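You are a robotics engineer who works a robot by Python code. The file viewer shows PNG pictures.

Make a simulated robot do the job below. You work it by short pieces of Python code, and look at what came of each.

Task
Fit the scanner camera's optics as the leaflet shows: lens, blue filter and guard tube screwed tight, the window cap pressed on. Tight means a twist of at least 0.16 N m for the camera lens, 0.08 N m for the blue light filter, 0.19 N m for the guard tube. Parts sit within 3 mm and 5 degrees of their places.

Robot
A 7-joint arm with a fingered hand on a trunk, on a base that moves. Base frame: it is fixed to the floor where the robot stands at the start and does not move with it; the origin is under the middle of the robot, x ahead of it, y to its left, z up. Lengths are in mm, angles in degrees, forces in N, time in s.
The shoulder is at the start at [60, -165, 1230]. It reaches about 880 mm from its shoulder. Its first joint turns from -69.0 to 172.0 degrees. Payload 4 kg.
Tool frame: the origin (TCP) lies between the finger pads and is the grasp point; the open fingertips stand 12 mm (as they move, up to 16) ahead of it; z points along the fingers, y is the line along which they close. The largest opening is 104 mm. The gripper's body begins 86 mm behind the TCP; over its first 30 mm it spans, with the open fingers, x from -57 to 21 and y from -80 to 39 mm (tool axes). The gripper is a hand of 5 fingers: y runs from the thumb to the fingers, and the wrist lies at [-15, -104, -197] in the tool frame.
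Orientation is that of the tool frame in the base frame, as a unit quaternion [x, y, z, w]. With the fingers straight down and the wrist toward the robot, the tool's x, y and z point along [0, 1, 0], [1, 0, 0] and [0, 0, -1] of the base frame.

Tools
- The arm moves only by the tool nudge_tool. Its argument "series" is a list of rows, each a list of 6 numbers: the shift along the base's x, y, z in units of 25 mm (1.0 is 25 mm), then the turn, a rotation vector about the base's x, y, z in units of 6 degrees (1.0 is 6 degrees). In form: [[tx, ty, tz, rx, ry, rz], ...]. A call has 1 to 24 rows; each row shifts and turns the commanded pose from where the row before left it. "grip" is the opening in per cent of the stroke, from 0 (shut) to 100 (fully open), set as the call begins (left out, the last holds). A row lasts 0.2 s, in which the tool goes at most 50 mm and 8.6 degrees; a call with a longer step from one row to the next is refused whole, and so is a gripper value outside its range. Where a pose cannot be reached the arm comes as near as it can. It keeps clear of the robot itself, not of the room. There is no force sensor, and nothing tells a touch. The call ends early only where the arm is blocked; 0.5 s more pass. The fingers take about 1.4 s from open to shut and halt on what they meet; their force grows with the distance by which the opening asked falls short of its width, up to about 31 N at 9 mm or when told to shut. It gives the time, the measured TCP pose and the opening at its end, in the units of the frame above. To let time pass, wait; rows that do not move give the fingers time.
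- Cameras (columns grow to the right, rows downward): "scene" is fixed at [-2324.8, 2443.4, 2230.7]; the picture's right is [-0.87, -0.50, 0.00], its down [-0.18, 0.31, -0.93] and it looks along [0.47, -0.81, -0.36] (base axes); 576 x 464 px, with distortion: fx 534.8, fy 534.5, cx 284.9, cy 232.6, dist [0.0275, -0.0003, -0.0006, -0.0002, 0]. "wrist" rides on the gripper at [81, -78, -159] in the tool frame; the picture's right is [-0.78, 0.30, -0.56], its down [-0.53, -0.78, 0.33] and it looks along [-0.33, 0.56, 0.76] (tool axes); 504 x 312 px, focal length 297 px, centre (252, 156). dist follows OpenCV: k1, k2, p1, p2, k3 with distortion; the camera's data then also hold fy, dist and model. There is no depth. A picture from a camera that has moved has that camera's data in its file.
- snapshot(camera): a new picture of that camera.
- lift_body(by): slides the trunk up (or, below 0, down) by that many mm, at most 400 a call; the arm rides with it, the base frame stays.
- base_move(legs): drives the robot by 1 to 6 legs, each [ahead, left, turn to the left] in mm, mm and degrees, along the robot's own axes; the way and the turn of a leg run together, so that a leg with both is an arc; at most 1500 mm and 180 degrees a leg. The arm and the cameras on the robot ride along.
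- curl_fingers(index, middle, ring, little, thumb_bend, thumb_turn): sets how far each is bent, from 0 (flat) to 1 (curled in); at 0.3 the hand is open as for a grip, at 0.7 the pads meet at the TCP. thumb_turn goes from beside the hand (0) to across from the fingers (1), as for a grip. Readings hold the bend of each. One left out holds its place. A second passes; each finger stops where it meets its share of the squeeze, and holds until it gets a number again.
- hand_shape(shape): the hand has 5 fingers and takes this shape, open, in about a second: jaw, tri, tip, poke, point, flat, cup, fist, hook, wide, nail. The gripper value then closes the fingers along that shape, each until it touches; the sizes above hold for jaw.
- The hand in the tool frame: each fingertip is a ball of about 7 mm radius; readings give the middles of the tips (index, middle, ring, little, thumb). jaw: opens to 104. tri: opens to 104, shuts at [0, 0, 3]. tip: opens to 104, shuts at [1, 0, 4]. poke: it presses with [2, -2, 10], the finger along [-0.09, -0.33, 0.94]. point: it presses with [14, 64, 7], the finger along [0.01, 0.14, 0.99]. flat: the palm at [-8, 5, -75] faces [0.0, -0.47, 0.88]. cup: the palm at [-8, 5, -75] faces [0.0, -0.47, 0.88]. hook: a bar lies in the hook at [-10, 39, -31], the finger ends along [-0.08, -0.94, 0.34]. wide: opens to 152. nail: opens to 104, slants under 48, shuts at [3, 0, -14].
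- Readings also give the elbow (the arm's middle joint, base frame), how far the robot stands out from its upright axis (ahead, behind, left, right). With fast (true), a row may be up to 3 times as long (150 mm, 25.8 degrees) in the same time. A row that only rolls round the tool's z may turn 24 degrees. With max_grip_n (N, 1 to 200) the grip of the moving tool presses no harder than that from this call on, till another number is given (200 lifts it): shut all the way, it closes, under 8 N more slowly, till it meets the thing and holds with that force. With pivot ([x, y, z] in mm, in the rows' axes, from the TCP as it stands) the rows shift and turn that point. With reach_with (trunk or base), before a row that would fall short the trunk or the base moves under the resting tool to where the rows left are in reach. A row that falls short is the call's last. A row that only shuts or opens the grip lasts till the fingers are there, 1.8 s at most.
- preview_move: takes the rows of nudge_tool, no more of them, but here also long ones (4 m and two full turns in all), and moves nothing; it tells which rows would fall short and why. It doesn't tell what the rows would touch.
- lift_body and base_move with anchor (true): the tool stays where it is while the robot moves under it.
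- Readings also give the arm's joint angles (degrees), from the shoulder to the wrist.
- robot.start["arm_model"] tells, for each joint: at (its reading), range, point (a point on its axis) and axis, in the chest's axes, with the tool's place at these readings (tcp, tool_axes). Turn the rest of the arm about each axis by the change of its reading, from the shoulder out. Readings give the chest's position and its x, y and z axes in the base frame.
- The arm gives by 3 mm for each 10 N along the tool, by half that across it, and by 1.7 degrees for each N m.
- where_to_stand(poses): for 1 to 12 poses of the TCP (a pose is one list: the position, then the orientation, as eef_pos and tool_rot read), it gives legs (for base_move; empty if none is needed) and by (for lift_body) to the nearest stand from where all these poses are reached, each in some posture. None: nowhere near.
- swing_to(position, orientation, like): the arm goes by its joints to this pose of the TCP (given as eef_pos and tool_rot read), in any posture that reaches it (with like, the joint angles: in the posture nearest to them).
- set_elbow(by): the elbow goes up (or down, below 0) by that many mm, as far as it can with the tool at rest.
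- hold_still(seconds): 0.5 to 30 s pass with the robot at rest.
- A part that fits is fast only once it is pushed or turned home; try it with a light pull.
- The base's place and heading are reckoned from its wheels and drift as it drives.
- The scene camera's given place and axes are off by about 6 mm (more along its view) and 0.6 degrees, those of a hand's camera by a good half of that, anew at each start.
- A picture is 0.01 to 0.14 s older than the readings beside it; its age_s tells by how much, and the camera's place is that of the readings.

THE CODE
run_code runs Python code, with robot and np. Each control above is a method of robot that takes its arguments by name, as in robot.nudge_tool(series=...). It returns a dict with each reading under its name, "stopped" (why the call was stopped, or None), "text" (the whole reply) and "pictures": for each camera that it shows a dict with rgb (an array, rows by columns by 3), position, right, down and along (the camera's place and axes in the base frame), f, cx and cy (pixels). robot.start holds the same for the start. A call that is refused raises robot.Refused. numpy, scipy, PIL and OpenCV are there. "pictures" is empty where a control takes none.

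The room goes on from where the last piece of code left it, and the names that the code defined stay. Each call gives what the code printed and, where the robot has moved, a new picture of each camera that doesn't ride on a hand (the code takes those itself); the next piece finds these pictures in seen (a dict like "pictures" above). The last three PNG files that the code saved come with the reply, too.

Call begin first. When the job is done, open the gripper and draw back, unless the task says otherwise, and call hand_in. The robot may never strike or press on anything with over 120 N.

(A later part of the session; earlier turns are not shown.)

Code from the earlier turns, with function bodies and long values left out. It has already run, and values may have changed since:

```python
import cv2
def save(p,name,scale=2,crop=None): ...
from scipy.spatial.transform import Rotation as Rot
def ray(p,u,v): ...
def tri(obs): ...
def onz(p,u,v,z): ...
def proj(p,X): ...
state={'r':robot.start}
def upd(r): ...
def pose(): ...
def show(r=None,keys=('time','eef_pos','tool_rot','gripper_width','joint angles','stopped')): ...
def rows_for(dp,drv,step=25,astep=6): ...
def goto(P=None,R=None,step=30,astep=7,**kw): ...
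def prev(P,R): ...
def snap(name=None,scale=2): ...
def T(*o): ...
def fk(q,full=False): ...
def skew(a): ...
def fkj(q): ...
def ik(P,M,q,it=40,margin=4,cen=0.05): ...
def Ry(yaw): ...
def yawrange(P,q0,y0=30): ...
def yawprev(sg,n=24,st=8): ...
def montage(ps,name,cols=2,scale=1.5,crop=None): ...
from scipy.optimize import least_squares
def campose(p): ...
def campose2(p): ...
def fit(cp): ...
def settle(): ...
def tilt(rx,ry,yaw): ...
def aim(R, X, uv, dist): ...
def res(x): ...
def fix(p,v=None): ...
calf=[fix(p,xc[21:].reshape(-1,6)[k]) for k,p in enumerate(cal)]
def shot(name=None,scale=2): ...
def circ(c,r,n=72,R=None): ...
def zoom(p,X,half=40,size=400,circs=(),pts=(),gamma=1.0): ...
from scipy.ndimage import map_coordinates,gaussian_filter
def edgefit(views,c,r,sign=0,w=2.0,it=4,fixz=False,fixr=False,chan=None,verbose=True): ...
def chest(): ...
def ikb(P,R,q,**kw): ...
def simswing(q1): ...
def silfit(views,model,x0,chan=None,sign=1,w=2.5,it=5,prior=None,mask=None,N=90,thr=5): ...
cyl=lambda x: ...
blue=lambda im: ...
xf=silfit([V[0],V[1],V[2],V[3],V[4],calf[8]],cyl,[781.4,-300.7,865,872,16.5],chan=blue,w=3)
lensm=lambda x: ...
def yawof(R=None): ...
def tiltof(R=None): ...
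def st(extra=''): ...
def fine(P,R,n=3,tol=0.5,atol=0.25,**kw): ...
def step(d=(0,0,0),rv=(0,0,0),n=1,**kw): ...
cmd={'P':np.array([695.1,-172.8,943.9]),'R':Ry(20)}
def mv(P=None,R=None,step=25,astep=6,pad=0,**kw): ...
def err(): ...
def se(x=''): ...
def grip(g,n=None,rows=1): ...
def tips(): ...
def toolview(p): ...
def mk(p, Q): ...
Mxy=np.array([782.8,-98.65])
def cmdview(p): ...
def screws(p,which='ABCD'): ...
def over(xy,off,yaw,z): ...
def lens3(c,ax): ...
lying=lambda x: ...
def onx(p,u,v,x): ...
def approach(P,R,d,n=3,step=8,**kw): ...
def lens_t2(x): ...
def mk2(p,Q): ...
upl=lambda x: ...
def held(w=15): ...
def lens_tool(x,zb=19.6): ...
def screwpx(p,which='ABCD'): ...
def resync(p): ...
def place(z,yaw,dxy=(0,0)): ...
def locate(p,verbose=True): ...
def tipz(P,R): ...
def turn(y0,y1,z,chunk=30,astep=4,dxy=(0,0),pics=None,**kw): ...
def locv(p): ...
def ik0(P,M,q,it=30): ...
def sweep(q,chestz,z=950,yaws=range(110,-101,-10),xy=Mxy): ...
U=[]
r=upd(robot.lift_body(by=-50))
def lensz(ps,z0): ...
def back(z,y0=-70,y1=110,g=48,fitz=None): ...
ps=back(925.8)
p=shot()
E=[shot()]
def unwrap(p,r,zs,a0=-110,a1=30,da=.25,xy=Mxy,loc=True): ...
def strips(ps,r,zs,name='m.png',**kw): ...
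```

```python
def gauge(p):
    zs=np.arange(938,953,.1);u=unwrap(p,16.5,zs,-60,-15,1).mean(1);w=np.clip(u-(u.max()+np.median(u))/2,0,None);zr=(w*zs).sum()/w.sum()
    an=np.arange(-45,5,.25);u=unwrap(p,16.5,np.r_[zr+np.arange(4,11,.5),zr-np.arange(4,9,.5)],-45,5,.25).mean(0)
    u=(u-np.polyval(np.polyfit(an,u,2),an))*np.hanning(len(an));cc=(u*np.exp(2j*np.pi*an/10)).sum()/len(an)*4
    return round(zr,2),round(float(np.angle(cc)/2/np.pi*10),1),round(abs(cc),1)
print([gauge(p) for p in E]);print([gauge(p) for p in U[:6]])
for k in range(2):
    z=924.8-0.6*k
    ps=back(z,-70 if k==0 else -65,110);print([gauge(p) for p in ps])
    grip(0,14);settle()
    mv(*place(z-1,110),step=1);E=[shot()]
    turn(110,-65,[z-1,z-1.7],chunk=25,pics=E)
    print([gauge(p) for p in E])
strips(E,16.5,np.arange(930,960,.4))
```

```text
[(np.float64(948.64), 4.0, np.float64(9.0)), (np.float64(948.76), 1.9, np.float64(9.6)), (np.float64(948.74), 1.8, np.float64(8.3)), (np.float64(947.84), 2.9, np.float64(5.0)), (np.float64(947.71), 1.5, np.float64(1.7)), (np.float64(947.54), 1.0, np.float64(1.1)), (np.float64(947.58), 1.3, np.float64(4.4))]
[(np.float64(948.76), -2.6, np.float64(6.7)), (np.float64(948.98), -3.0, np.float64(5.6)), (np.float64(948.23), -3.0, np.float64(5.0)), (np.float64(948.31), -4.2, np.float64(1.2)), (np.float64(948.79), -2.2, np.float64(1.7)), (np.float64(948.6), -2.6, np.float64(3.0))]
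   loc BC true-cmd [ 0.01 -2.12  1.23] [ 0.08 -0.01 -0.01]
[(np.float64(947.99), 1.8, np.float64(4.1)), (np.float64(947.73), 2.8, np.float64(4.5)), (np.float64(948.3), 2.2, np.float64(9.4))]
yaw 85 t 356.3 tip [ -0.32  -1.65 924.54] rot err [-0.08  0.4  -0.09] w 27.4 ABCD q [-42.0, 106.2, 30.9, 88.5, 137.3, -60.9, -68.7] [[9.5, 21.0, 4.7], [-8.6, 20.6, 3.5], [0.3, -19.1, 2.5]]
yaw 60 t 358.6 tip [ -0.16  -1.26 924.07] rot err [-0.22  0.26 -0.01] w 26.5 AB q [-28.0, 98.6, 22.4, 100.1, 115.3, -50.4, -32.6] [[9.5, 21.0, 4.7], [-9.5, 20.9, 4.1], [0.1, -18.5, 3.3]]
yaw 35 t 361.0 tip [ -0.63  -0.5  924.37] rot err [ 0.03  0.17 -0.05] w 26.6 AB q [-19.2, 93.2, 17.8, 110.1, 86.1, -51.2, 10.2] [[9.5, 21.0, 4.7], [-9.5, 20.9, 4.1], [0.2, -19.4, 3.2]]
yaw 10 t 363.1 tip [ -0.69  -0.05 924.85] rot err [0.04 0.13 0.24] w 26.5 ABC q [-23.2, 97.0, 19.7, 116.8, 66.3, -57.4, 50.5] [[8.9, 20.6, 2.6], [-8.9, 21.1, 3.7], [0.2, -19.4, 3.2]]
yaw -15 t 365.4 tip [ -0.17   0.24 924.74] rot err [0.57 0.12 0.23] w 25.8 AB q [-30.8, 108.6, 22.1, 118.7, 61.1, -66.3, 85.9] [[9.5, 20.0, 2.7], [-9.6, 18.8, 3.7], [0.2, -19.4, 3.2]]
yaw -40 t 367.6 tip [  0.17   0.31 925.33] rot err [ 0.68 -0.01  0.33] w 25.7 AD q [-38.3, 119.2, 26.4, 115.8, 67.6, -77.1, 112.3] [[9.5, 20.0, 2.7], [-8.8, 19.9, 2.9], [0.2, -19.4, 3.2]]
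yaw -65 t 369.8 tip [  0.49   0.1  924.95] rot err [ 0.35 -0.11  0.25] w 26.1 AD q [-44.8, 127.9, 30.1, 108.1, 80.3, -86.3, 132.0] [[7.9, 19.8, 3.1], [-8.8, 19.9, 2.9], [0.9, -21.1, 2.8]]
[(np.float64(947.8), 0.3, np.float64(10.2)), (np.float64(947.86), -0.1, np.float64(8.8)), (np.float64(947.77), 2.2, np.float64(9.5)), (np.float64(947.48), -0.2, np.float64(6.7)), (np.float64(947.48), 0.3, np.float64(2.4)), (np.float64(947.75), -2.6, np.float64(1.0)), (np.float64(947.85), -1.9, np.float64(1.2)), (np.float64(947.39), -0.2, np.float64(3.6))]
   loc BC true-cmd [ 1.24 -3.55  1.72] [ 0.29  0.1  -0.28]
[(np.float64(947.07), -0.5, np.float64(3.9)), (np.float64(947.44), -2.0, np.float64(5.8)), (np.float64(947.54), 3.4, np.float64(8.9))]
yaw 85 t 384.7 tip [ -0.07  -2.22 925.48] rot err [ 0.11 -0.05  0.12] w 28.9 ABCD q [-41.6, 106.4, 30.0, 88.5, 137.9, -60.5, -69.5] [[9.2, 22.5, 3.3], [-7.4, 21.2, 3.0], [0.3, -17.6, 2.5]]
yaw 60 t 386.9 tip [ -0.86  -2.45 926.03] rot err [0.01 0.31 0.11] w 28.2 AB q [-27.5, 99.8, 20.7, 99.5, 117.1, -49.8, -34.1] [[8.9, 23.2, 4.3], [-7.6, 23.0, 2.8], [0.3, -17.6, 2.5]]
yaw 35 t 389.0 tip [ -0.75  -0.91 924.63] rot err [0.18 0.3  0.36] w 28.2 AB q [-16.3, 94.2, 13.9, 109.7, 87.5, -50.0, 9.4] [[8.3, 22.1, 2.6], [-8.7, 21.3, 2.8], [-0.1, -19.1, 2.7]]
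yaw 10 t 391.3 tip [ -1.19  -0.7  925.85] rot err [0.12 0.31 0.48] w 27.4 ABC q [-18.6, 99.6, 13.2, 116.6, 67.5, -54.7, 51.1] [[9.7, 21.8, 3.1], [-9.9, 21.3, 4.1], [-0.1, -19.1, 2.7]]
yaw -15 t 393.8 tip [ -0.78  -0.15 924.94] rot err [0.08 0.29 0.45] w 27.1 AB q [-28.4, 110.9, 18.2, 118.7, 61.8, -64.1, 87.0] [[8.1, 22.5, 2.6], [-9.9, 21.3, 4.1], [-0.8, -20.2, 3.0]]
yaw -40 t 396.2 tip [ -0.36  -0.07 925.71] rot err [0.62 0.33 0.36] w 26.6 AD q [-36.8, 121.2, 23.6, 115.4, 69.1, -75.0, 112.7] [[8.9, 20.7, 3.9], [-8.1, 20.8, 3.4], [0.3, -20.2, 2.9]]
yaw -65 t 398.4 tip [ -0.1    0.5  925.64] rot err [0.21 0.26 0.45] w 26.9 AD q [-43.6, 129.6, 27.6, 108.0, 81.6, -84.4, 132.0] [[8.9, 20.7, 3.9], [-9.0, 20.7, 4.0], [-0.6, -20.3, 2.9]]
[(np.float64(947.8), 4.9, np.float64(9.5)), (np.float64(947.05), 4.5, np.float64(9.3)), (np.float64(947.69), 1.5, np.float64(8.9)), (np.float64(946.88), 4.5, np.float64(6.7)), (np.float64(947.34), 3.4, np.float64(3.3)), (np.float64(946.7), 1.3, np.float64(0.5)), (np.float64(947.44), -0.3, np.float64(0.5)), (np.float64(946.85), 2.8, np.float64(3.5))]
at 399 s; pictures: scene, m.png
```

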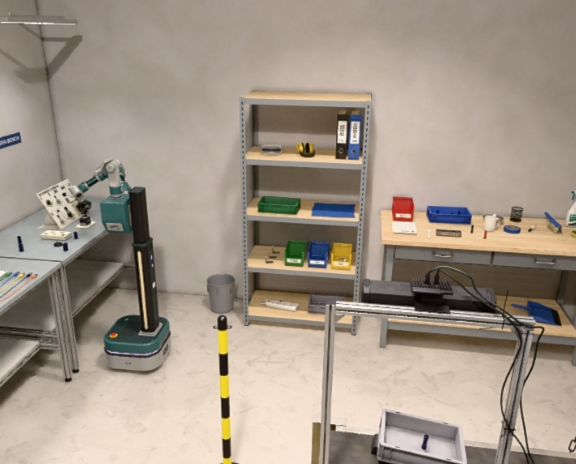

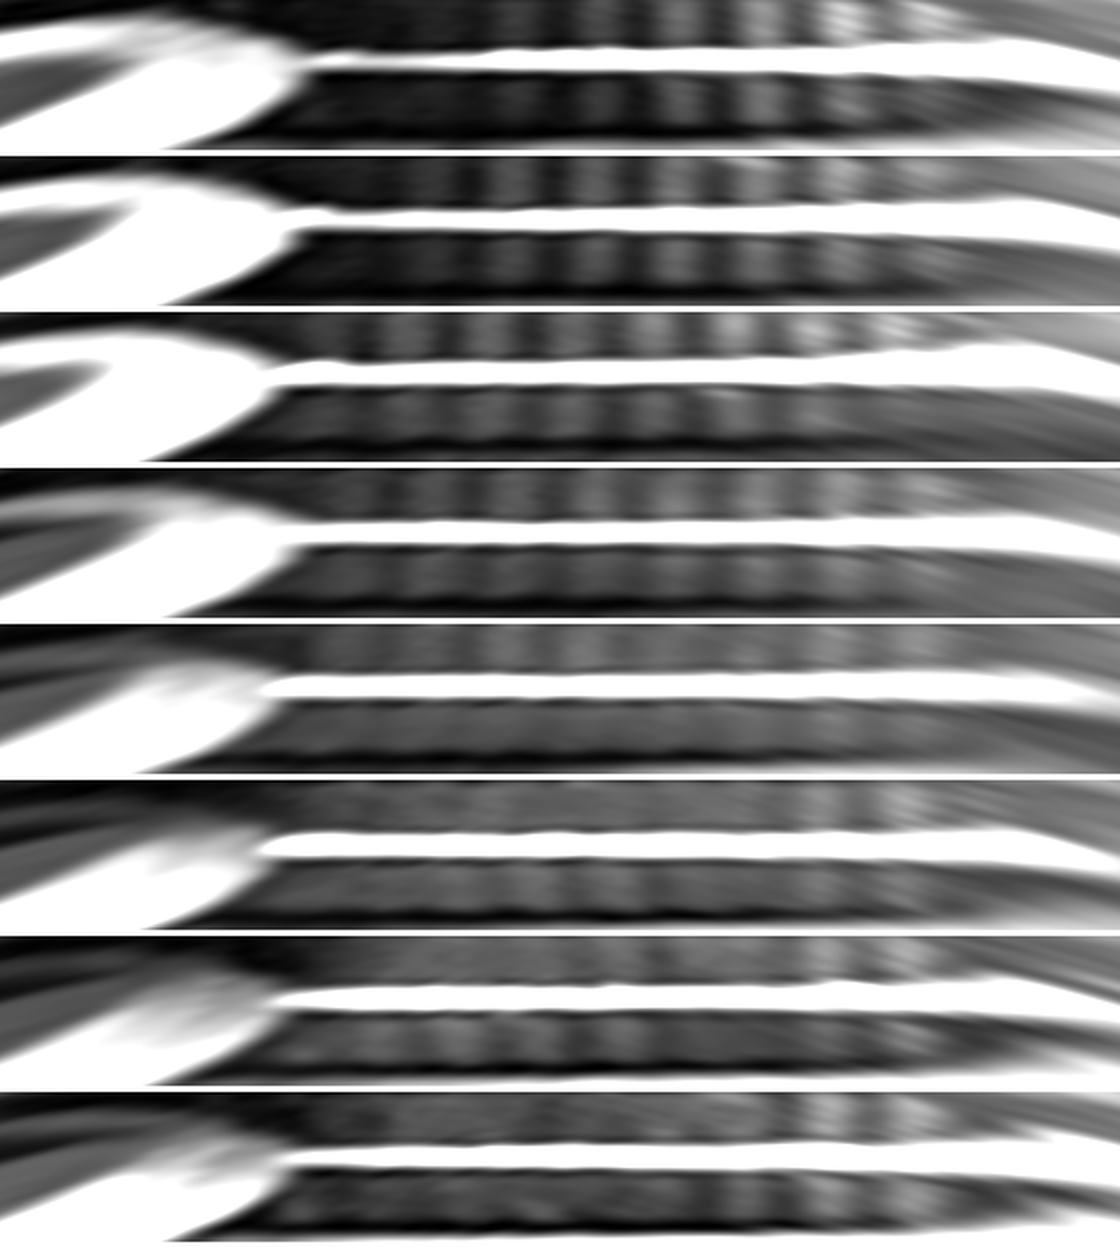

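```python
import io, contextlib
def quiet(f,*a,**k):
    with contextlib.redirect_stdout(io.StringIO()): return f(*a,**k)
def gauge(p,zc=None):
    q=locv(p)
    zs=np.arange(938,953,.1);u=unwrap(q,16.5,zs,-60,-15,1,loc=False).mean(1);w=np.clip(u-(u.max()+np.median(u))/2,0,None);zr=(w*zs).sum()/w.sum()
    # lateral place of the lens from the purple/black top
    Rr=q['tcp'][1];lat=np.cross(q['position']-np.r_[Mxy,zr],[0,0,1]);lat/=np.linalg.norm(lat)
    # white ring arc: z(az) should be flat
    def arc(dl):
        out=[]
        for a0 in np.arange(-66,10,8):
            u=unwrap(q,16.5,zs,a0,a0+8,1,xy=Mxy+lat[:2]*dl,loc=False).mean(1);w=np.clip(u-(u.max()+np.median(u))/2,0,None);out.append((w*zs).sum()/w.sum())
        return np.array(out)
    az=np.arange(-66,10,8)+4
    s0=np.polyfit(az,arc(-.5),1)[0];s1=np.polyfit(az,arc(.5),1)[0];dl=-.5-s0/(s1-s0)
    an=np.arange(-45,5,.25);u=unwrap(q,16.5,np.r_[zr+np.arange(4,11,.5),zr-np.arange(4,9,.5)],-45,5,.25,xy=Mxy+lat[:2]*dl,loc=False).mean(0)
    u=(u-np.polyval(np.polyfit(an,u,2),an))*np.hanning(len(an));cc=(u*np.exp(2j*np.pi*an/10)).sum()/len(an)*4
    return '%.1f/%+.1f/%.0f'%(zr,np.angle(cc)/2/np.pi*10,abs(cc))
print([gauge(p) for p in E])
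def stroke(z,y_end,force=14,y0=110,y1=-65,g=48,pre=1.0,chunk=25,pitch=.8,gfun=None,astep=4):
    grip(g);settle()
    mv(*place(z,y0),astep=7.5);settle();p=shot();resync(p)
    mv(*place(z,y0),step=2);settle();p=shot();locate(p)
    grip(0,force);settle()
    mv(*place(z-pre,y0),step=1);E=[shot()]
    turn(y0,y1,[z-pre,z-pre-pitch*(y0-y1)/360],chunk=chunk,pics=E,astep=astep)
    print([(gfun or gauge)(p) for p in E])
    return E
def turn(y0,y1,z,chunk=30,astep=4,dxy=(0,0),pics=None,**kw):
    n=int(np.ceil(abs(y1-y0)/chunk-1e-6));z=np.broadcast_to(z,2);out=[]
    for k in range(1,n+1):
        ya=y0+(y1-y0)*(k-1)/n;yb=y0+(y1-y0)*k/n;m=int(np.ceil(abs(yb-ya)/astep));rows=[]
        for j in range(1,m+1):
            y=ya+(yb-ya)*j/m;P,R=place(z[0]+(z[1]-z[0])*(y-y0)/(y1-y0),y,dxy)
            rows.append(list(map(float,np.r_[(P-cmd['P'])/25,(R*cmd['R'].inv()).as_rotvec(degrees=True)/6])));cmd['P']=P;cmd['R']=R
        r=upd(robot.nudge_tool(series=rows,**kw));kw={}
        if r['stopped'] or 'out of reach' in r['text']:
            print('!!!',r['text']);cmd['P'],cmd['R']=pose();raise RuntimeError('short')
        settle();p=shot();p['tips']=tips();P,R=locate(p,False);t=tips()
        print('  yaw %.0f'%yb,'tip',np.round(tipz(P,R)-np.r_[Mxy,0],1),'yawerr %.2f'%(R*cmd['R'].inv()).as_rotvec(degrees=True)[2],'w',state['r']['gripper_width'],'tipx',t[:,0],'tipy',t[:,1])
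        if pics is not None:pics.append(p)
    print('  q',r['joint angles'],'t',r['time'])
E=stroke(925,-65)
E=stroke(924.6,-65)
```

```text
['947.8/-4.8/9', '947.0/+4.7/9', '947.7/+3.0/9', '946.9/+4.6/7', '947.3/+3.5/3', '946.7/+1.1/1', '947.4/-0.6/0', '946.9/+2.5/4']
   loc BCD true-cmd [ 1.63 -4.75  2.79] [ 0.18 -0.03  0.05]
   loc BC true-cmd [-0.21 -0.2   0.4 ] [-0.32 -0.19  0.11]
  yaw 85 tip [ -0.5   0.9 924.2] yawerr 0.05 w 25.8 tipx [ 9.4 -9.5  0.5] tipy [ 18.3  19.8 -22. ]
  yaw 60 tip [ -0.2   0.5 924.1] yawerr -0.10 w 25.6 tipx [ 9.3 -9.5  0.8] tipy [ 20.2  19.8 -20.6]
  yaw 35 tip [  0.4  -0.1 923.9] yawerr -0.12 w 24.8 tipx [ 8.7 -8.3  0.8] tipy [ 20.5  20.  -20.6]
  yaw 10 tip [  0.6   0.1 924.4] yawerr 0.17 w 25.6 tipx [ 9.1 -9.3  0.8] tipy [ 19.5  19.5 -20.6]
  yaw -15 tip [  0.9   0.3 923.8] yawerr 0.24 w 25.6 tipx [ 9.1 -9.3 -1.1] tipy [ 19.5  19.5 -20.7]
  yaw -40 tip [  0.5  -0.1 924.4] yawerr 0.01 w 25.3 tipx [ 8.3 -9.3  1. ] tipy [ 20.2  19.5 -20.9]
  yaw -65 tip [  0.9  -0.3 924.4] yawerr 0.19 w 25.5 tipx [ 8.5 -9.3 -0.1] tipy [ 18.7  19.5 -21.3]
  q [-41.4, 133.1, 23.4, 107.8, 84.3, -81.2, 132.6] t 426.8
['947.4/-2.8/9', '947.2/+4.0/10', '946.7/+4.1/7', '946.4/+5.0/6', '946.9/+2.9/2', '946.8/-1.2/0', '946.8/+1.4/1', '946.7/+1.7/4']
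   loc BC true-cmd [ 0.74 -2.84 -1.1 ] [-0.5   0.11  0.06]
   loc BC true-cmd [-0.6  -0.28 -0.09] [0.24 0.04 0.08]
  yaw 85 tip [ -0.2   1.1 924.2] yawerr -0.05 w 24.8 tipx [ 8.7 -7.6  1.2] tipy [ 17.3  19.2 -22.1]
  yaw 60 tip [  0.5   1.1 923.9] yawerr 0.18 w 24.4 tipx [ 8.7 -8.2  1.2] tipy [ 17.3  17.6 -22.1]
  yaw 35 tip [  0.8   0.9 923.9] yawerr 0.05 w 24.9 tipx [ 8.7 -9.2  1.1] tipy [ 17.3  19.2 -22.3]
  yaw 10 tip [  1.1   0.5 923.9] yawerr 0.00 w 24.9 tipx [ 8.7 -9.3  1.1] tipy [ 17.3  17.5 -22.3]
  yaw -15 tip [  1.5   0.4 923.6] yawerr -0.10 w 24.2 tipx [ 8.7 -8.7  0. ] tipy [ 17.3  19.6 -21.6]
  yaw -40 tip [  1.3  -0.4 924.3] yawerr 0.24 w 23.4 tipx [ 8.7 -9.3  0. ] tipy [ 17.3  17.5 -21.6]
  yaw -65 tip [  1.1  -0.9 924.3] yawerr 0.30 w 23.5 tipx [ 8.7 -8.7  1.2] tipy [ 17.3  18.5 -21.5]
  q [-41.6, 132.8, 23.8, 107.9, 84.0, -81.7, 132.5] t 455.0
['947.1/-4.2/9', '946.7/-4.2/10', '946.7/-3.0/8', '946.6/-3.5/8', '946.6/-3.7/3', '946.4/+3.9/1', '946.8/+3.4/1', '946.6/-4.0/3']
at 455 s; pictures: scene
```

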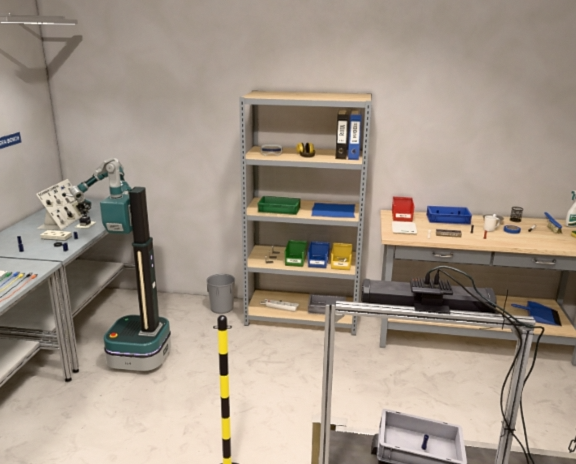

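```python
E1=stroke(924.4,-65)
E2=stroke(924.0,-65)
montage([zoom(toolview(p),[0,0,15],55,360,gamma=.6) for p in E2],'m.png',4,1)
```

```text
loc BC true-cmd [-0.41 -2.27  0.19] [ 0.37 -0.19 -0.25]
   loc BC true-cmd [-0.56 -0.42 -0.6 ] [-0.31  0.12  0.28]
  yaw 85 tip [ -0.9   0.3 923.2] yawerr 0.42 w 25.8 tipx [ 8.8 -8.8  0.2] tipy [ 19.3  20.6 -21.8]
  yaw 60 tip [ -0.6   0.7 923.3] yawerr 0.20 w 25.8 tipx [ 8.8 -9.4  0.2] tipy [ 19.4  19.5 -21.8]
  yaw 35 tip [  0.1   0.6 922.8] yawerr 0.45 w 26.5 tipx [ 9.5 -9.4  0.2] tipy [ 19.6  19.5 -21.8]
  yaw 10 tip [  0.5   0.4 922.7] yawerr 0.38 w 26.6 tipx [ 9.5 -7.7  0.2] tipy [ 19.6  20.2 -21.8]
  yaw -15 tip [  0.6  -0.  922.7] yawerr 0.49 w 26.0 tipx [ 8.6 -7.7  1. ] tipy [ 19.1  20.2 -20.6]
  yaw -40 tip [  0.8  -0.1 922.9] yawerr 0.37 w 25.4 tipx [ 8.1 -7.7 -0.1] tipy [ 19.3  20.2 -21.3]
  yaw -65 tip [  1.1  -0.6 923.2] yawerr 0.45 w 24.4 tipx [ 8.1 -9.3  0. ] tipy [ 19.3  19.1 -22.1]
  q [-40.2, 134.7, 20.8, 108.0, 85.4, -78.6, 132.8] t 482.5
['946.6/+1.7/11', '946.0/+1.3/9', '946.1/+1.6/8', '945.9/+1.2/8', '945.9/+0.9/3', '945.9/+1.1/1', '945.6/+1.6/1', '945.8/+2.0/4']
   loc BC true-cmd [ 0.54 -2.34 -1.78] [0.05 0.16 0.28]
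   loc BC true-cmd [-0.66  0.23  0.08] [-0.34 -0.03  0.19]
  yaw 85 tip [ -0.7   0.2 923.4] yawerr 0.13 w 26.5 tipx [ 9.3 -9.8 -0.5] tipy [ 19.   19.4 -20.5]
  yaw 60 tip [ -0.3   0.1 923.2] yawerr 0.30 w 26.5 tipx [ 9.3 -9.8  0.9] tipy [ 19.   19.4 -21.4]
  yaw 35 tip [ -0.2   0.3 923.1] yawerr 0.29 w 25.5 tipx [ 9.  -9.8  0.9] tipy [ 19.5  19.4 -21.4]
  yaw 10 tip [  0.3   0.4 923.2] yawerr 0.00 w 25.8 tipx [ 9.1 -9.2  1.5] tipy [ 18.9  18.5 -20.8]
  yaw -15 tip [  0.8   0.7 923.1] yawerr 0.03 w 25.9 tipx [ 9.3 -7.7 -1.6] tipy [ 18.5  19.8 -20.8]
  yaw -40 tip [  0.8  -0.2 923.3] yawerr 0.79 w 25.9 tipx [ 9.3 -7.7 -1.5] tipy [ 18.5  19.1 -20.5]
  yaw -65 tip [  4.1   1.4 924.2] yawerr 0.43 w 25.5 tipx [ 7.5 -9.   3.8] tipy [ 16.4  20.2 -20.2]
  q [-40.5, 133.6, 22.0, 108.2, 84.6, -79.5, 132.9] t 510.5
['945.9/-3.3/9', '945.9/-4.6/10', '945.8/-4.5/9', '945.3/-4.5/7', '945.4/+4.8/2', '945.3/-5.0/1', '945.8/-4.4/1', '945.5/+1.0/3']
at 511 s; pictures: scene, m.png
```

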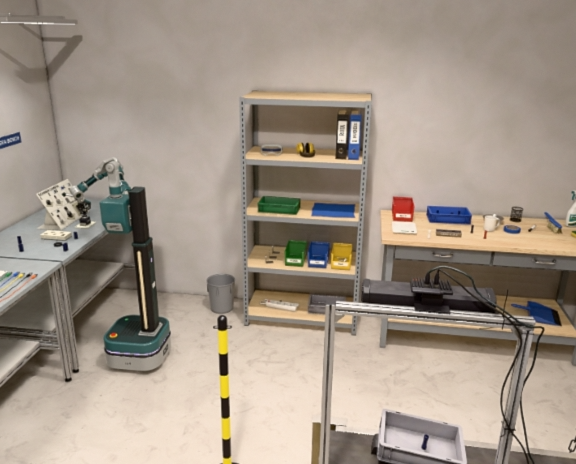

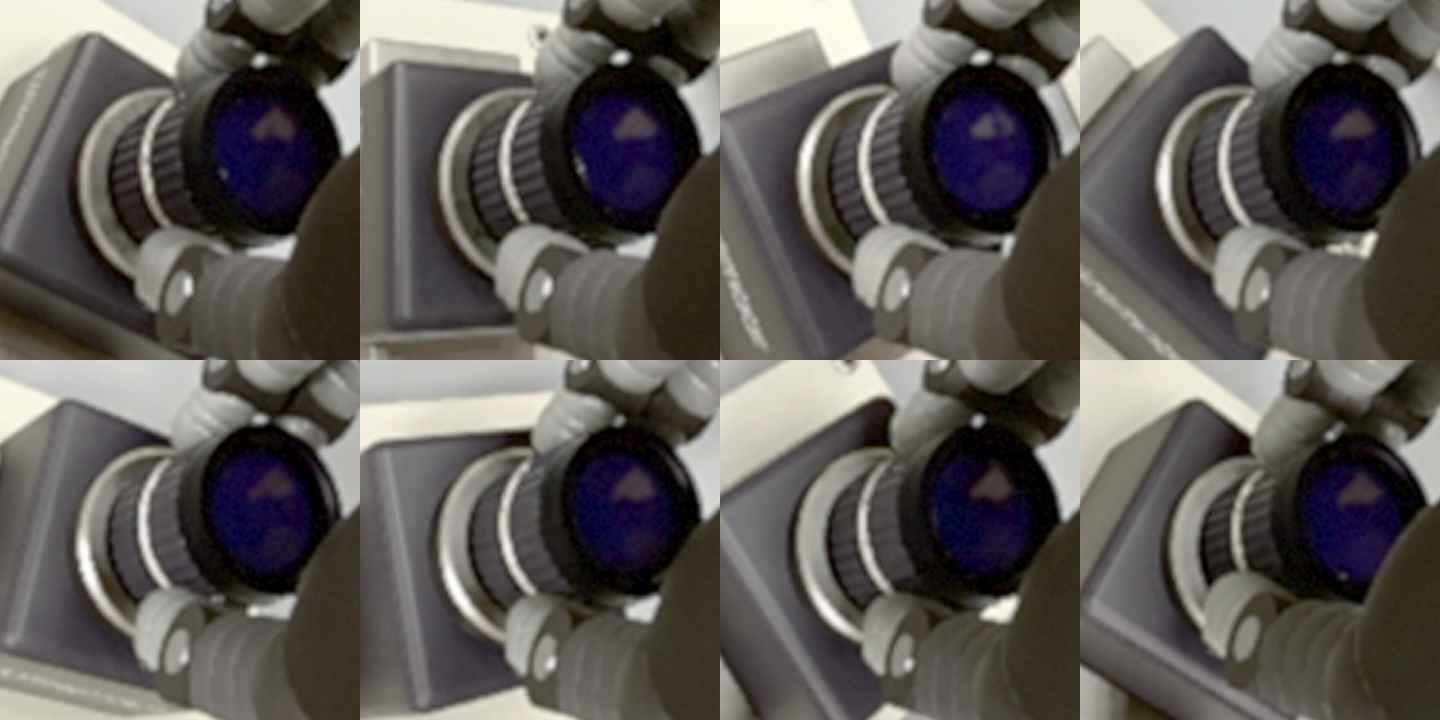

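```python
nb=np.array([np.cos(np.radians(21.5)),np.sin(np.radians(21.5)),0])
LB=np.array([845.4,58.5,866.]);LR=np.array([1003.,-328,864.]);LT=np.array([1004.3,120.4,1118.])
LN=np.cross(LR-LB,LT-LB);LN/=np.linalg.norm(LN)
def depthpt(p,u,v):
    o,d=ray(p,u,v);best=None
    X=o+d*(868-o[2])/d[2] if d[2]<0 else None
    # leaflet plane
    t=(LB-o)@LN/(d@LN);Y=o+d*t
    e1=(LR-LB)/np.linalg.norm(LR-LB);e2=(LT-LB)/np.linalg.norm(LT-LB)
    if t>0 and -5<(Y-LB)@e1<np.linalg.norm(LR-LB)+5 and -8<(Y-LB)@e2<np.linalg.norm(LT-LB)+5:return Y
    if X is None:return None
    # camera body: skip rays that pass near it
    for z in np.arange(870,1010,8):
        Z=o+d*(z-o[2])/d[2]
        if np.linalg.norm(Z[:2]-Mxy)<(50 if z<925 else 32):return None
    if (X[:2]-np.array([553,-12]))@nb[:2]<-5 or (X[:2]-np.array([553,-12]))@nb[:2]>560:return None
    return X
HM=np.zeros((312,504),np.uint8)
cv2.fillPoly(HM,[np.array([[225,150],[320,92],[365,92],[504,185],[504,312],[300,312],[200,300],[200,230]])],255)
def delta(p0,p1,verbose=True):
    q0=locv(p0);g0=cv2.cvtColor(p0['rgb'],cv2.COLOR_RGB2GRAY);g1=cv2.cvtColor(p1['rgb'],cv2.COLOR_RGB2GRAY)
    f=cv2.goodFeaturesToTrack(g0,300,0.01,6,mask=255-HM,blockSize=5)
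    f1,ok,e=cv2.calcOpticalFlowPyrLK(g0,g1,f,None,winSize=(13,13),maxLevel=2,criteria=(3,50,1e-3))
    X=[];uv=[]
    for a_,b_,k in zip(f[:,0],f1[:,0],ok[:,0]):
        Y=depthpt(q0,a_[0]+.5,a_[1]+.5)
        if k and Y is not None and 6<a_[0]<498 and 6<a_[1]<306:X.append(Y);uv.append(b_+.5)
    X=np.array(X);uv=np.array(uv)
    o=least_squares(lambda x:(proj(fix(q0,x),X)-uv).ravel(),np.zeros(6),loss='soft_l1',f_scale=.08)
    sd=np.sqrt(np.diag(np.linalg.inv(o.jac.T@o.jac)))*np.median(abs(o.fun))*1.5
    if verbose:print('   delta',np.round(o.x,2),'sd',np.round(sd,2),'n',len(X))
    return o.x
pa=shot();grip(48);settle();pb=shot();se();locate(pb)
delta(E2[-1],pa);delta(pa,pb);print(gauge(pa),gauge(pb))
montage([pa,pb],'m.png',2,1.4)
```

```text
t 513.2 cmd [782.5 -97.9 947.1] yaw -65.0 err [-0.7 -1.9  0.4] [0.17 0.27 0.07] w 50.1 q [-40.7, 133.7, 22.0, 108.1, 85.0, -79.8, 132.9] elz 1312.9
   loc AD true-cmd [ 0.23 -1.01  0.36] [0.21 0.22 0.14]
   delta [ 0.01 -0.01  0.01  0.    0.    0.  ] sd [0.   0.   0.01 0.   0.   0.  ] n 56
   delta [-3.96 -2.18 -1.32 -0.19  0.25 -0.37] sd [0.18 0.09 0.26 0.04 0.12 0.03] n 54
945.5/+1.2/3 945.2/+2.8/5
at 513 s; pictures: scene, m.png
```

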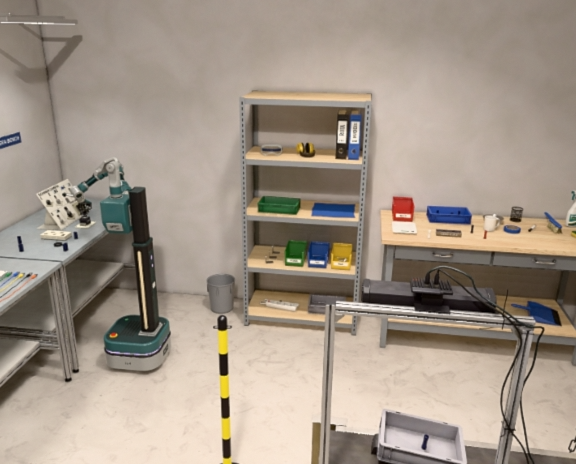

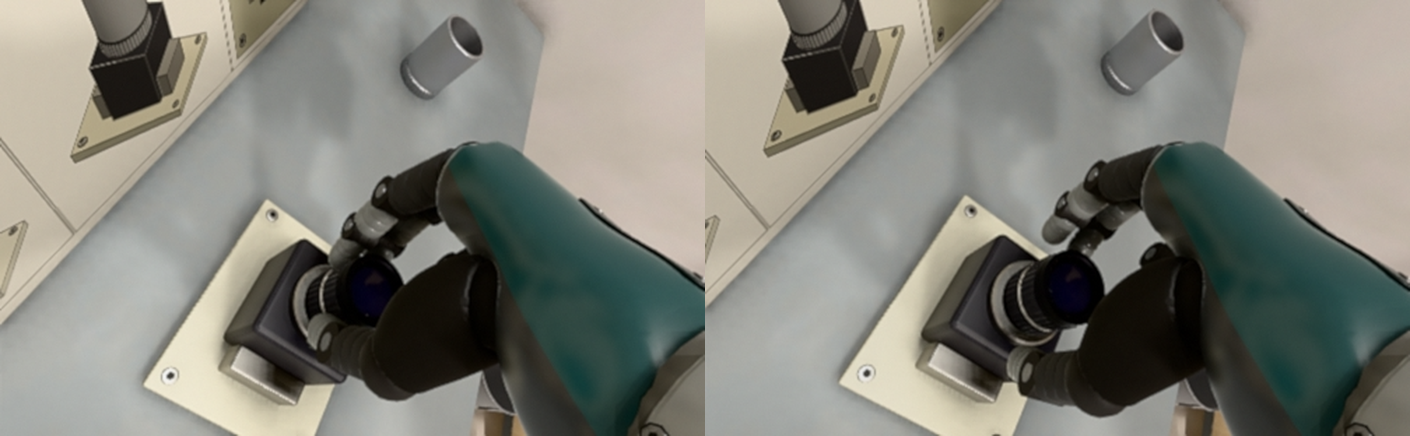

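```python
def bite(z,y0,dy,force,g=48,gfun=None,steps=2):
    mv(*place(z,y0),astep=7.5);settle();p=shot();resync(p)
    mv(*place(z,y0),step=2);settle();p0=shot()
    grip(0,force);settle();p1=shot();print(' gripped');delta(p0,p1)
    E=[p0,p1]
    turn(y0,y0-dy,z,chunk=dy/steps,astep=1.5,pics=E)
    grip(g);settle();p2=shot();E.append(p2);print(' spring-back');d=delta(E[-2],p2)
    print(' twist ~ %.2f Nm'%(-d[5]/1.7),[(gfun or gauge)(p) for p in E])
    return E
B1=bite(923.2,70,10,22)
```

```text
loc AB true-cmd [-0.3  -2.15 -0.7 ] [-0.17  0.25  0.22]
 gripped
   delta [ 0.6   0.12 -0.59  0.15 -0.04  0.09] sd [0.09 0.09 0.27 0.04 0.06 0.03] n 39
  yaw 65 tip [ -0.4   0.6 923.5] yawerr 0.30 w 22.0 tipx [ 9.9 -8.1 -0.8] tipy [ 18.   18.6 -21.3]
  yaw 60 tip [ -0.8   0.9 923.6] yawerr 0.42 w 21.6 tipx [ 9.9 -8.1 -1.2] tipy [ 18.   18.6 -21.5]
  q [-22.8, 101.0, 14.6, 100.5, 118.6, -47.4, -34.5] t 524.2
 spring-back
   delta [ 0.41 -0.14  0.02 -0.04 -0.02 -0.44] sd [0.1  0.12 0.33 0.05 0.08 0.04] n 61
 twist ~ 0.26 Nm ['945.2/-2.6/7', '945.4/-2.4/9', '945.3/+3.2/8', '945.7/-1.7/7', '945.9/-2.1/9']
at 527 s; pictures: scene
```

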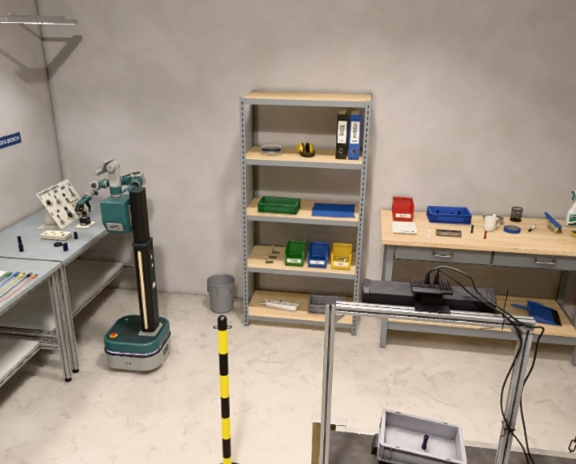

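```python
B2=bite(923.2,75,15,24,steps=3)
montage([zoom(toolview(p),[0,0,15],55,480,gamma=.6) for p in B2],'m.png',3,1)
```

```text
loc AB true-cmd [-0.4   0.28  1.23] [ 0.01  0.08 -0.03]
 gripped
   delta [-0.13 -0.    1.06 -0.18  0.25 -0.06] sd [0.31 0.28 0.72 0.11 0.19 0.11] n 30
  yaw 70 tip [  0.2  -0.  922.5] yawerr 0.16 w 22.1 tipx [10.2 -9.7 -0.9] tipy [ 18.7  18.5 -21.2]
  yaw 65 tip [ -0.3   0.5 921.9] yawerr 0.85 w 21.8 tipx [10.9 -9.7 -2.6] tipy [ 17.7  18.5 -20.1]
  yaw 60 tip [ -0.5   1.1 922. ] yawerr 0.65 w 21.8 tipx [10.9 -9.4 -2.9] tipy [ 17.7  18.5 -20.2]
  q [-23.7, 101.1, 15.2, 100.3, 119.0, -47.3, -35.3] t 536.3
 spring-back
   delta [ 0.96  0.36  0.03  0.   -0.09 -0.81] sd [0.11 0.11 0.26 0.04 0.06 0.04] n 55
 twist ~ 0.48 Nm ['945.8/+2.5/9', '945.8/+2.5/8', '946.2/-2.1/8', '945.5/+3.5/9', '945.4/-1.6/8', '945.5/-2.3/8']
at 539 s; pictures: scene, m.png
```

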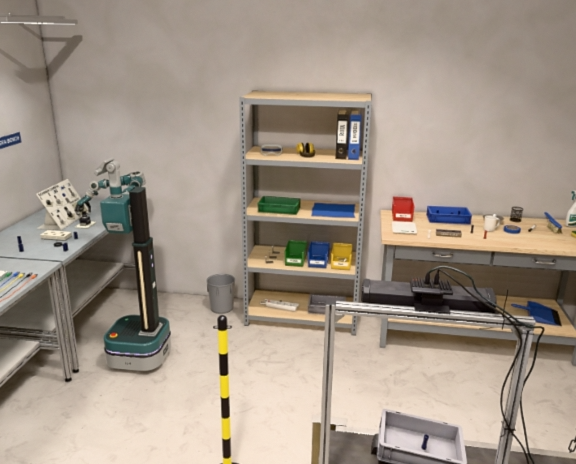

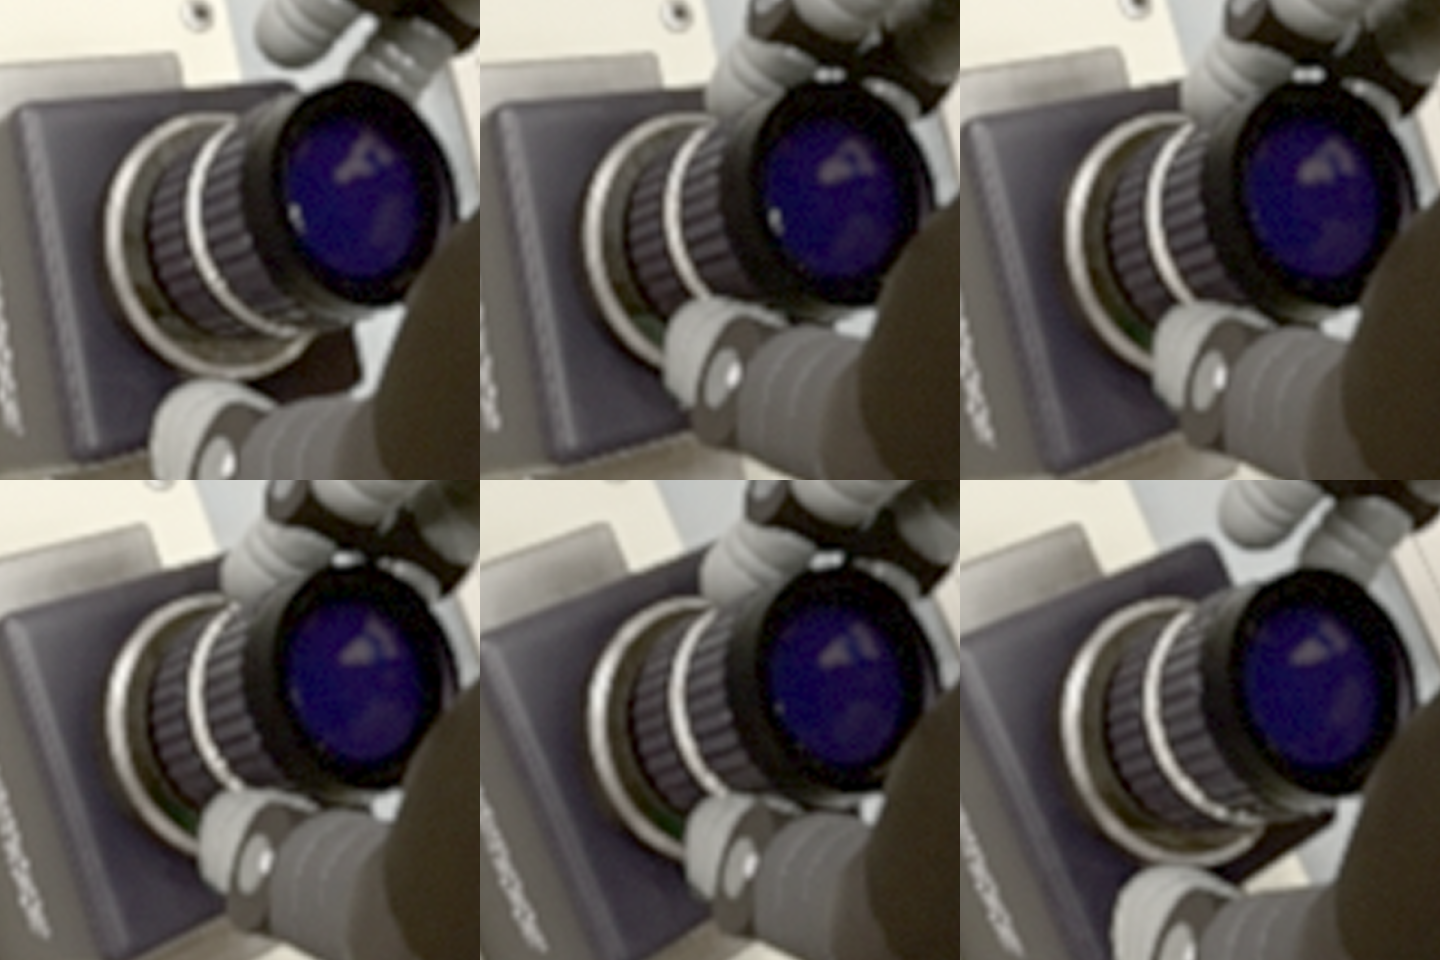

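```python
HP=np.array([[9,34,4],[9,45,-34],[15,50,-80],[-9,34,4],[-9,45,-34],[0,-34,3],[0,-45,-20],[-27,30,-40],[-45,25,-50],[81,-78,-159],[-15,-104,-197]])
def nl(X): 
    X=np.atleast_2d(X);d=X[:,:2]-Mxy;return np.round(np.c_[d@nb[:2],d@np.array([-nb[1],nb[0]]),X[:,2]]).astype(int)
for R,uv,d in [(tilt(-50,0,22),(250,60),235),(Rot.from_euler('z',15,degrees=True)*tilt(-50,0,22),(250,60),235)]:
    P=aim(R,[783,-99,930],uv,d);print(np.round(P),nl(P+R.apply(HP)).tolist())
```

```text
[ 703. -173.  957.] [[-67, -37, 948], [-56, -8, 972], [-52, 31, 997], [-67, -48, 962], [-56, -19, 986], [-135, -43, 955], [-146, -25, 970], [-71, -26, 1004], [-76, -30, 1024], [-181, 133, 998], [-206, 100, 1095]]
[ 725. -191.  957.] [[-55, -53, 948], [-53, -22, 972], [-58, 17, 997], [-52, -64, 962], [-50, -33, 986], [-120, -76, 955], [-135, -62, 970], [-62, -44, 1004], [-66, -49, 1024], [-209, 82, 998], [-225, 44, 1095]]
at 539 s; pictures: none, as the robot has not moved
```

```python
Rs=tilt(-50,0,22);Ps=aim(Rs,[783,-99,930],(305,60),240);print(np.round(Ps),nl(Ps+Rs.apply(HP)).tolist())
mv(cmd['P']+[0,0,55],step=10,grip=50)
mv([Ps[0],Ps[1],1000],Ry(22),grip=30);se()
print(prev(Ps,Rs).split('\n')[0])
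mv([Ps[0],Ps[1],975],Rs);se();mv(Ps,Rs,step=12);settle();se()
sv=shot('w.png',2);svl=locv(sv)
montage([zoom(svl,[783,-99,940],50,700,c_,gamma=.6) for c_ in((),[(np.r_[Mxy,927],21.2),(np.r_[Mxy,945.5],16.5),(np.r_[Mxy,966],15.8),(np.r_[Mxy,920],21.2)])],'m.png',2,1)
```

```text
[ 689. -174.  918.] [[-81, -33, 909], [-70, -4, 933], [-65, 35, 958], [-81, -45, 922], [-70, -15, 947], [-149, -39, 916], [-160, -21, 931], [-85, -23, 964], [-90, -26, 985], [-194, 137, 958], [-220, 104, 1056]]
 t 542.6 cmd [ 689.2 -174.3 1000. ] yaw 22.0 err [ 1.2 -0.3 -0.8] [-0.38 -0.16 -0.24] w 31.0 q [-14.5, 60.4, 48.4, 126.2, 70.9, -95.3, 12.3] elz 988.1
every row is in reach
!!! STOPPED/SHORT time: 544.9
eef_pos: [691.8, -175.2, 976.2]
tool_rot: [0.518, 0.767, -0.215, 0.313]
gripper_width: 31.0
shape: tri
bend: [0.58, 0.58, 0.95, 0.96, 0.59, 1.0]
fingertips: [[9.7, 23.4, 3.9], [-7.5, 23.0, 4.2], [-24.7, -6.6, -55.3], [-36.5, -7.8, -61.6], [0.0, -23.7, 3.0]]
joint angles: [-24.8, 76.9, 26.6, 144.2, 28.0, -96.8, 23.2]
elbow: [414.5, -381.8, 1075.4]
out of reach, approached as far as the arm can: row 9 (row 9: joint 4 at its end (1 is at the shoulder); short by 3.0 mm and 6.0 degrees)
joints allow a turn about the tool's z of: [0.0, -240.0]
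trunk travel left (down, up): [-638.0, 272.0]
robot x, y, heading: [188.6, 62.2, 22.2]
stands out: [439.0, 240.0, 240.0, 578.0]
chest position: [190.3, 60.7, 1143.4]
chest axes: [[0.9278, 0.373, -0.0009], [-0.373, 0.9278, 0.0036], [0.0022, -0.003, 1.0]]
Traceback (most recent call last):
  File "code67", line 6, in <module>
    mv([Ps[0],Ps[1],975],Rs);se();mv(Ps,Rs,step=12);settle();se()
    ~~^^^^^^^^^^^^^^^^^^^^^^
  File "code27", line 10, in mv
    print('!!! STOPPED/SHORT',r['text']);cmd['P'],cmd['R']=pose();raise RuntimeError('short')
                                                                  ^^^^^^^^^^^^^^^^^^^^^^^^^^^
RuntimeError: short
at 545 s; pictures: scene
```

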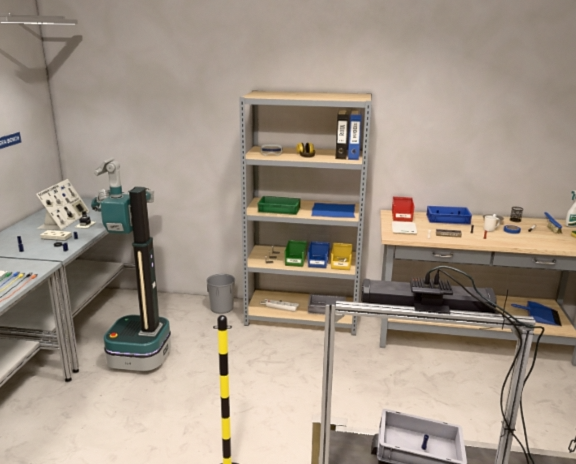

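```python
Rs=Rot.from_euler('z',22,degrees=True)*tilt(-48,0,22);Ps=aim(Rs,[783,-99,930],(305,55),245);print(np.round(Ps),nl(Ps+Rs.apply(HP)).tolist())
t=prev(Ps,Rs).split('\n')[0];print(t)
if t.startswith('every'):
    mv(Ps,Rs,step=12,astep=4);settle();se()
    sv=shot('w.png',2);svl=locv(sv)
    montage([zoom(svl,[783,-99,940],50,700,c_,gamma=.6) for c_ in((),[(np.r_[Mxy,927],21.2),(np.r_[Mxy,945.5],16.5),(np.r_[Mxy,966],15.8),(np.r_[Mxy,920],21.2)])],'m.png',2,1)
```

```text
[ 720. -208.  918.] [[-69, -63, 909], [-69, -32, 934], [-79, 5, 960], [-64, -74, 922], [-65, -44, 948], [-129, -94, 916], [-146, -82, 931], [-76, -56, 965], [-78, -62, 985], [-237, 51, 964], [-247, 8, 1061]]
every row is in reach
 t 547.5 cmd [ 719.7 -207.9  918.1] yaw 44.0 err [ 0.3  0.2 -0.6] [-0.   -0.11 -0.13] w 31.0 q [-43.0, 54.5, 41.3, 137.1, 26.2, -61.2, -12.7] elz 997.4
at 548 s; pictures: scene, w.png, m.png
```

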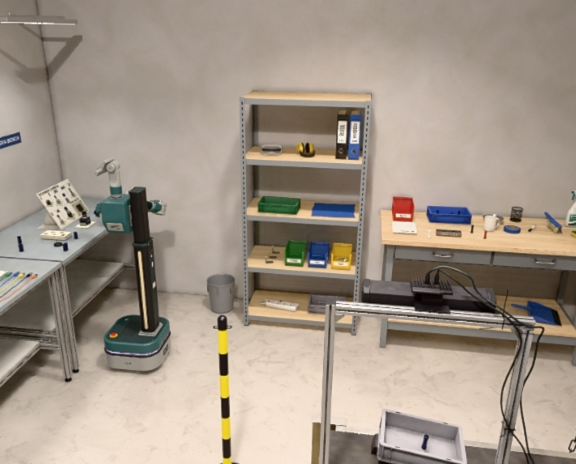

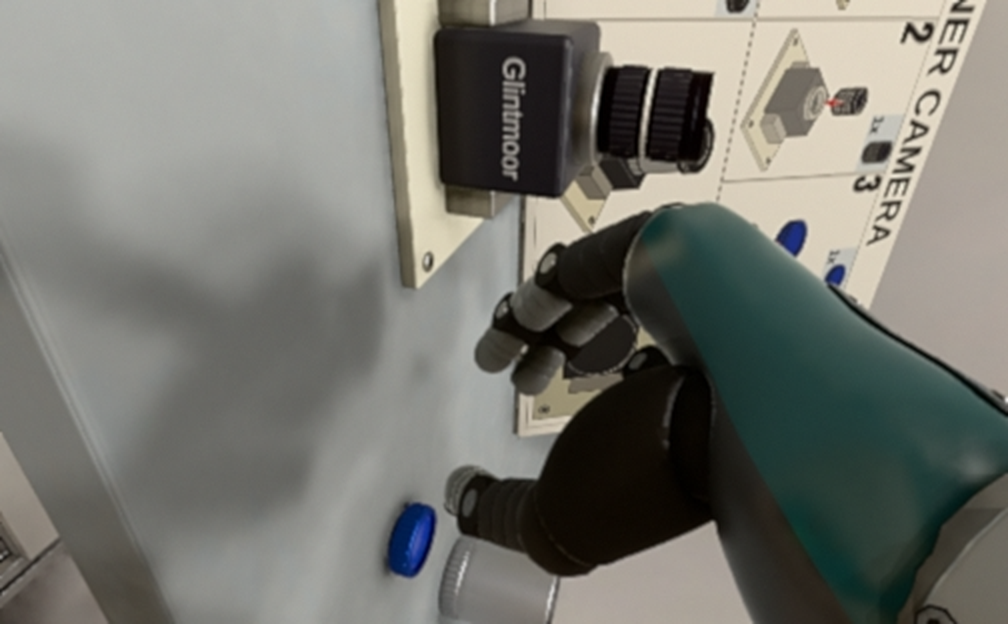

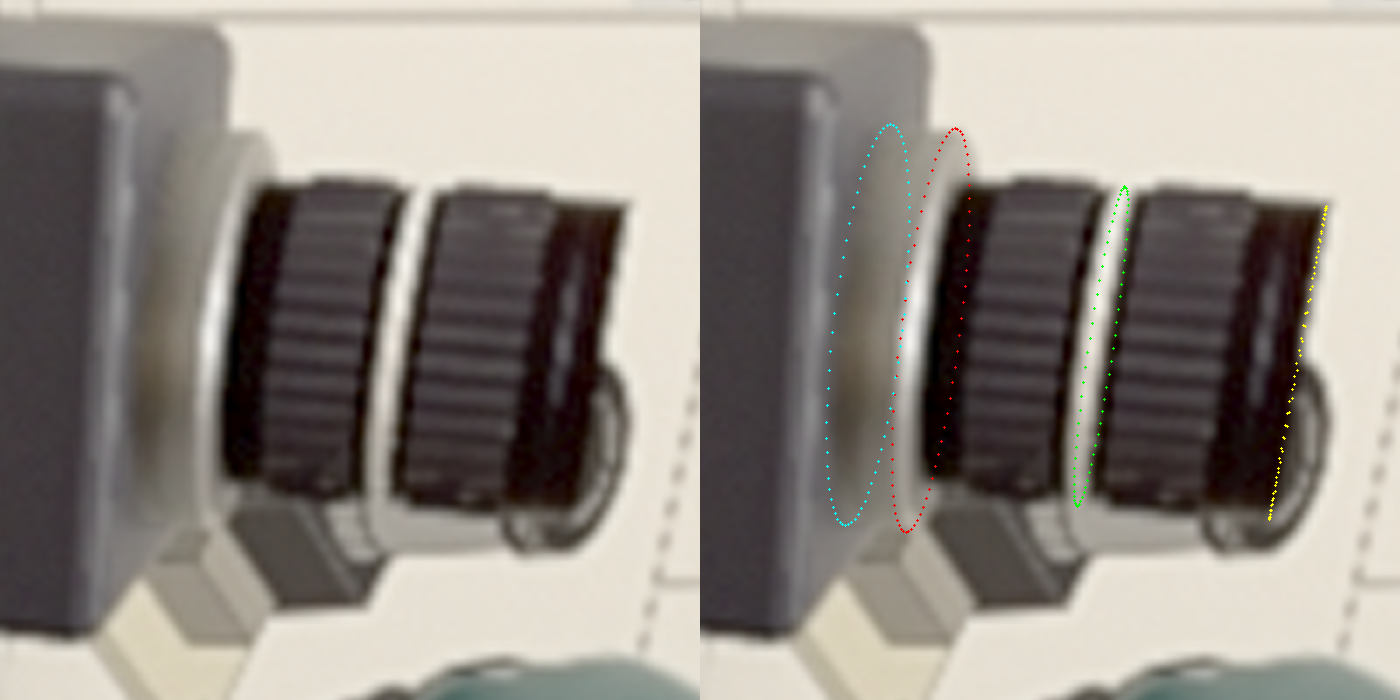

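```python
cornerC=tri([(calf[3],*proj(calf[3],[760,-177,868])),(calf[0],*proj(calf[0],[760,-177,868]))])
montage([zoom(svl,[781.8,-301.2,868],25,600,c_,gamma=.7) for c_ in((),[(np.r_[xf[:2],865.1],16),(np.r_[xf[:2],872.7],16),(np.r_[xf[:2],861.5],13.5)])],'m2.png',2,1)
mv([735,-240,960],Rot.from_euler('z',22,degrees=True)*tilt(-30,0,22),step=15)
mv([781.8,-301.2,960],Ry(45),grip=50);se()
Fv=[]
for yaw,z in ((-10,935),(20,925),(55,925)):
    mv([781.8,-301.2,z],Ry(yaw));settle();se();Fv.append(shot())
xf2=silfit(Fv,lambda y:cyl([y[0],y[1],865.15,872.7,y[2]]),[781.8,-301.2,16],chan=blue,w=3)
for p in Fv: silfit([p],lambda y:cyl([y[0],y[1],865.15,872.7,xf2[2]]),xf2[:2],chan=blue,w=3)
montage([zoom(p,[781.8,-301.2,870],35,480,[cyl([xf2[0],xf2[1],865.15,872.7,xf2[2]])],gamma=.7) for p in Fv],'m.png',3,1)
```

```text
t 550.5 cmd [ 781.8 -301.2  960. ] yaw 45.0 err [-0.6  1.1 -0.4] [ 0.24  0.27 -0.18] w 51.1 q [-36.4, 76.8, 53.0, 83.8, 101.0, -75.7, -40.0] elz 1085.3
 t 553.5 cmd [ 781.8 -301.2  935. ] yaw -10.0 err [ 0.8  0.9 -0.8] [ 0.15 -0.18 -0.07] w 51.1 q [-43.6, 71.5, 54.5, 105.2, 59.5, -70.5, 33.1] elz 1068.6
 t 556.3 cmd [ 781.8 -301.2  925. ] yaw 20.0 err [0.6 0.6 0.7] [-0.1  -0.35 -0.21] w 51.1 q [-43.1, 70.8, 55.3, 95.9, 82.1, -64.6, -8.9] elz 1065.5
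 t 558.4 cmd [ 781.8 -301.2  925. ] yaw 55.0 err [ 0.   0.8 -0.6] [ 0.14  0.07 -0.17] w 51.1 q [-35.9, 78.8, 45.0, 78.8, 108.8, -73.9, -54.7] elz 1089.6
[ 782.25 -301.83   16.08] n 270 med 0.4
[ 782.13 -301.9 ] n 90 med 0.15
[ 783.21 -301.58] n 90 med 0.3
[ 781.64 -301.9 ] n 90 med 0.2
at 558 s; pictures: scene, m2.png, m.png
```

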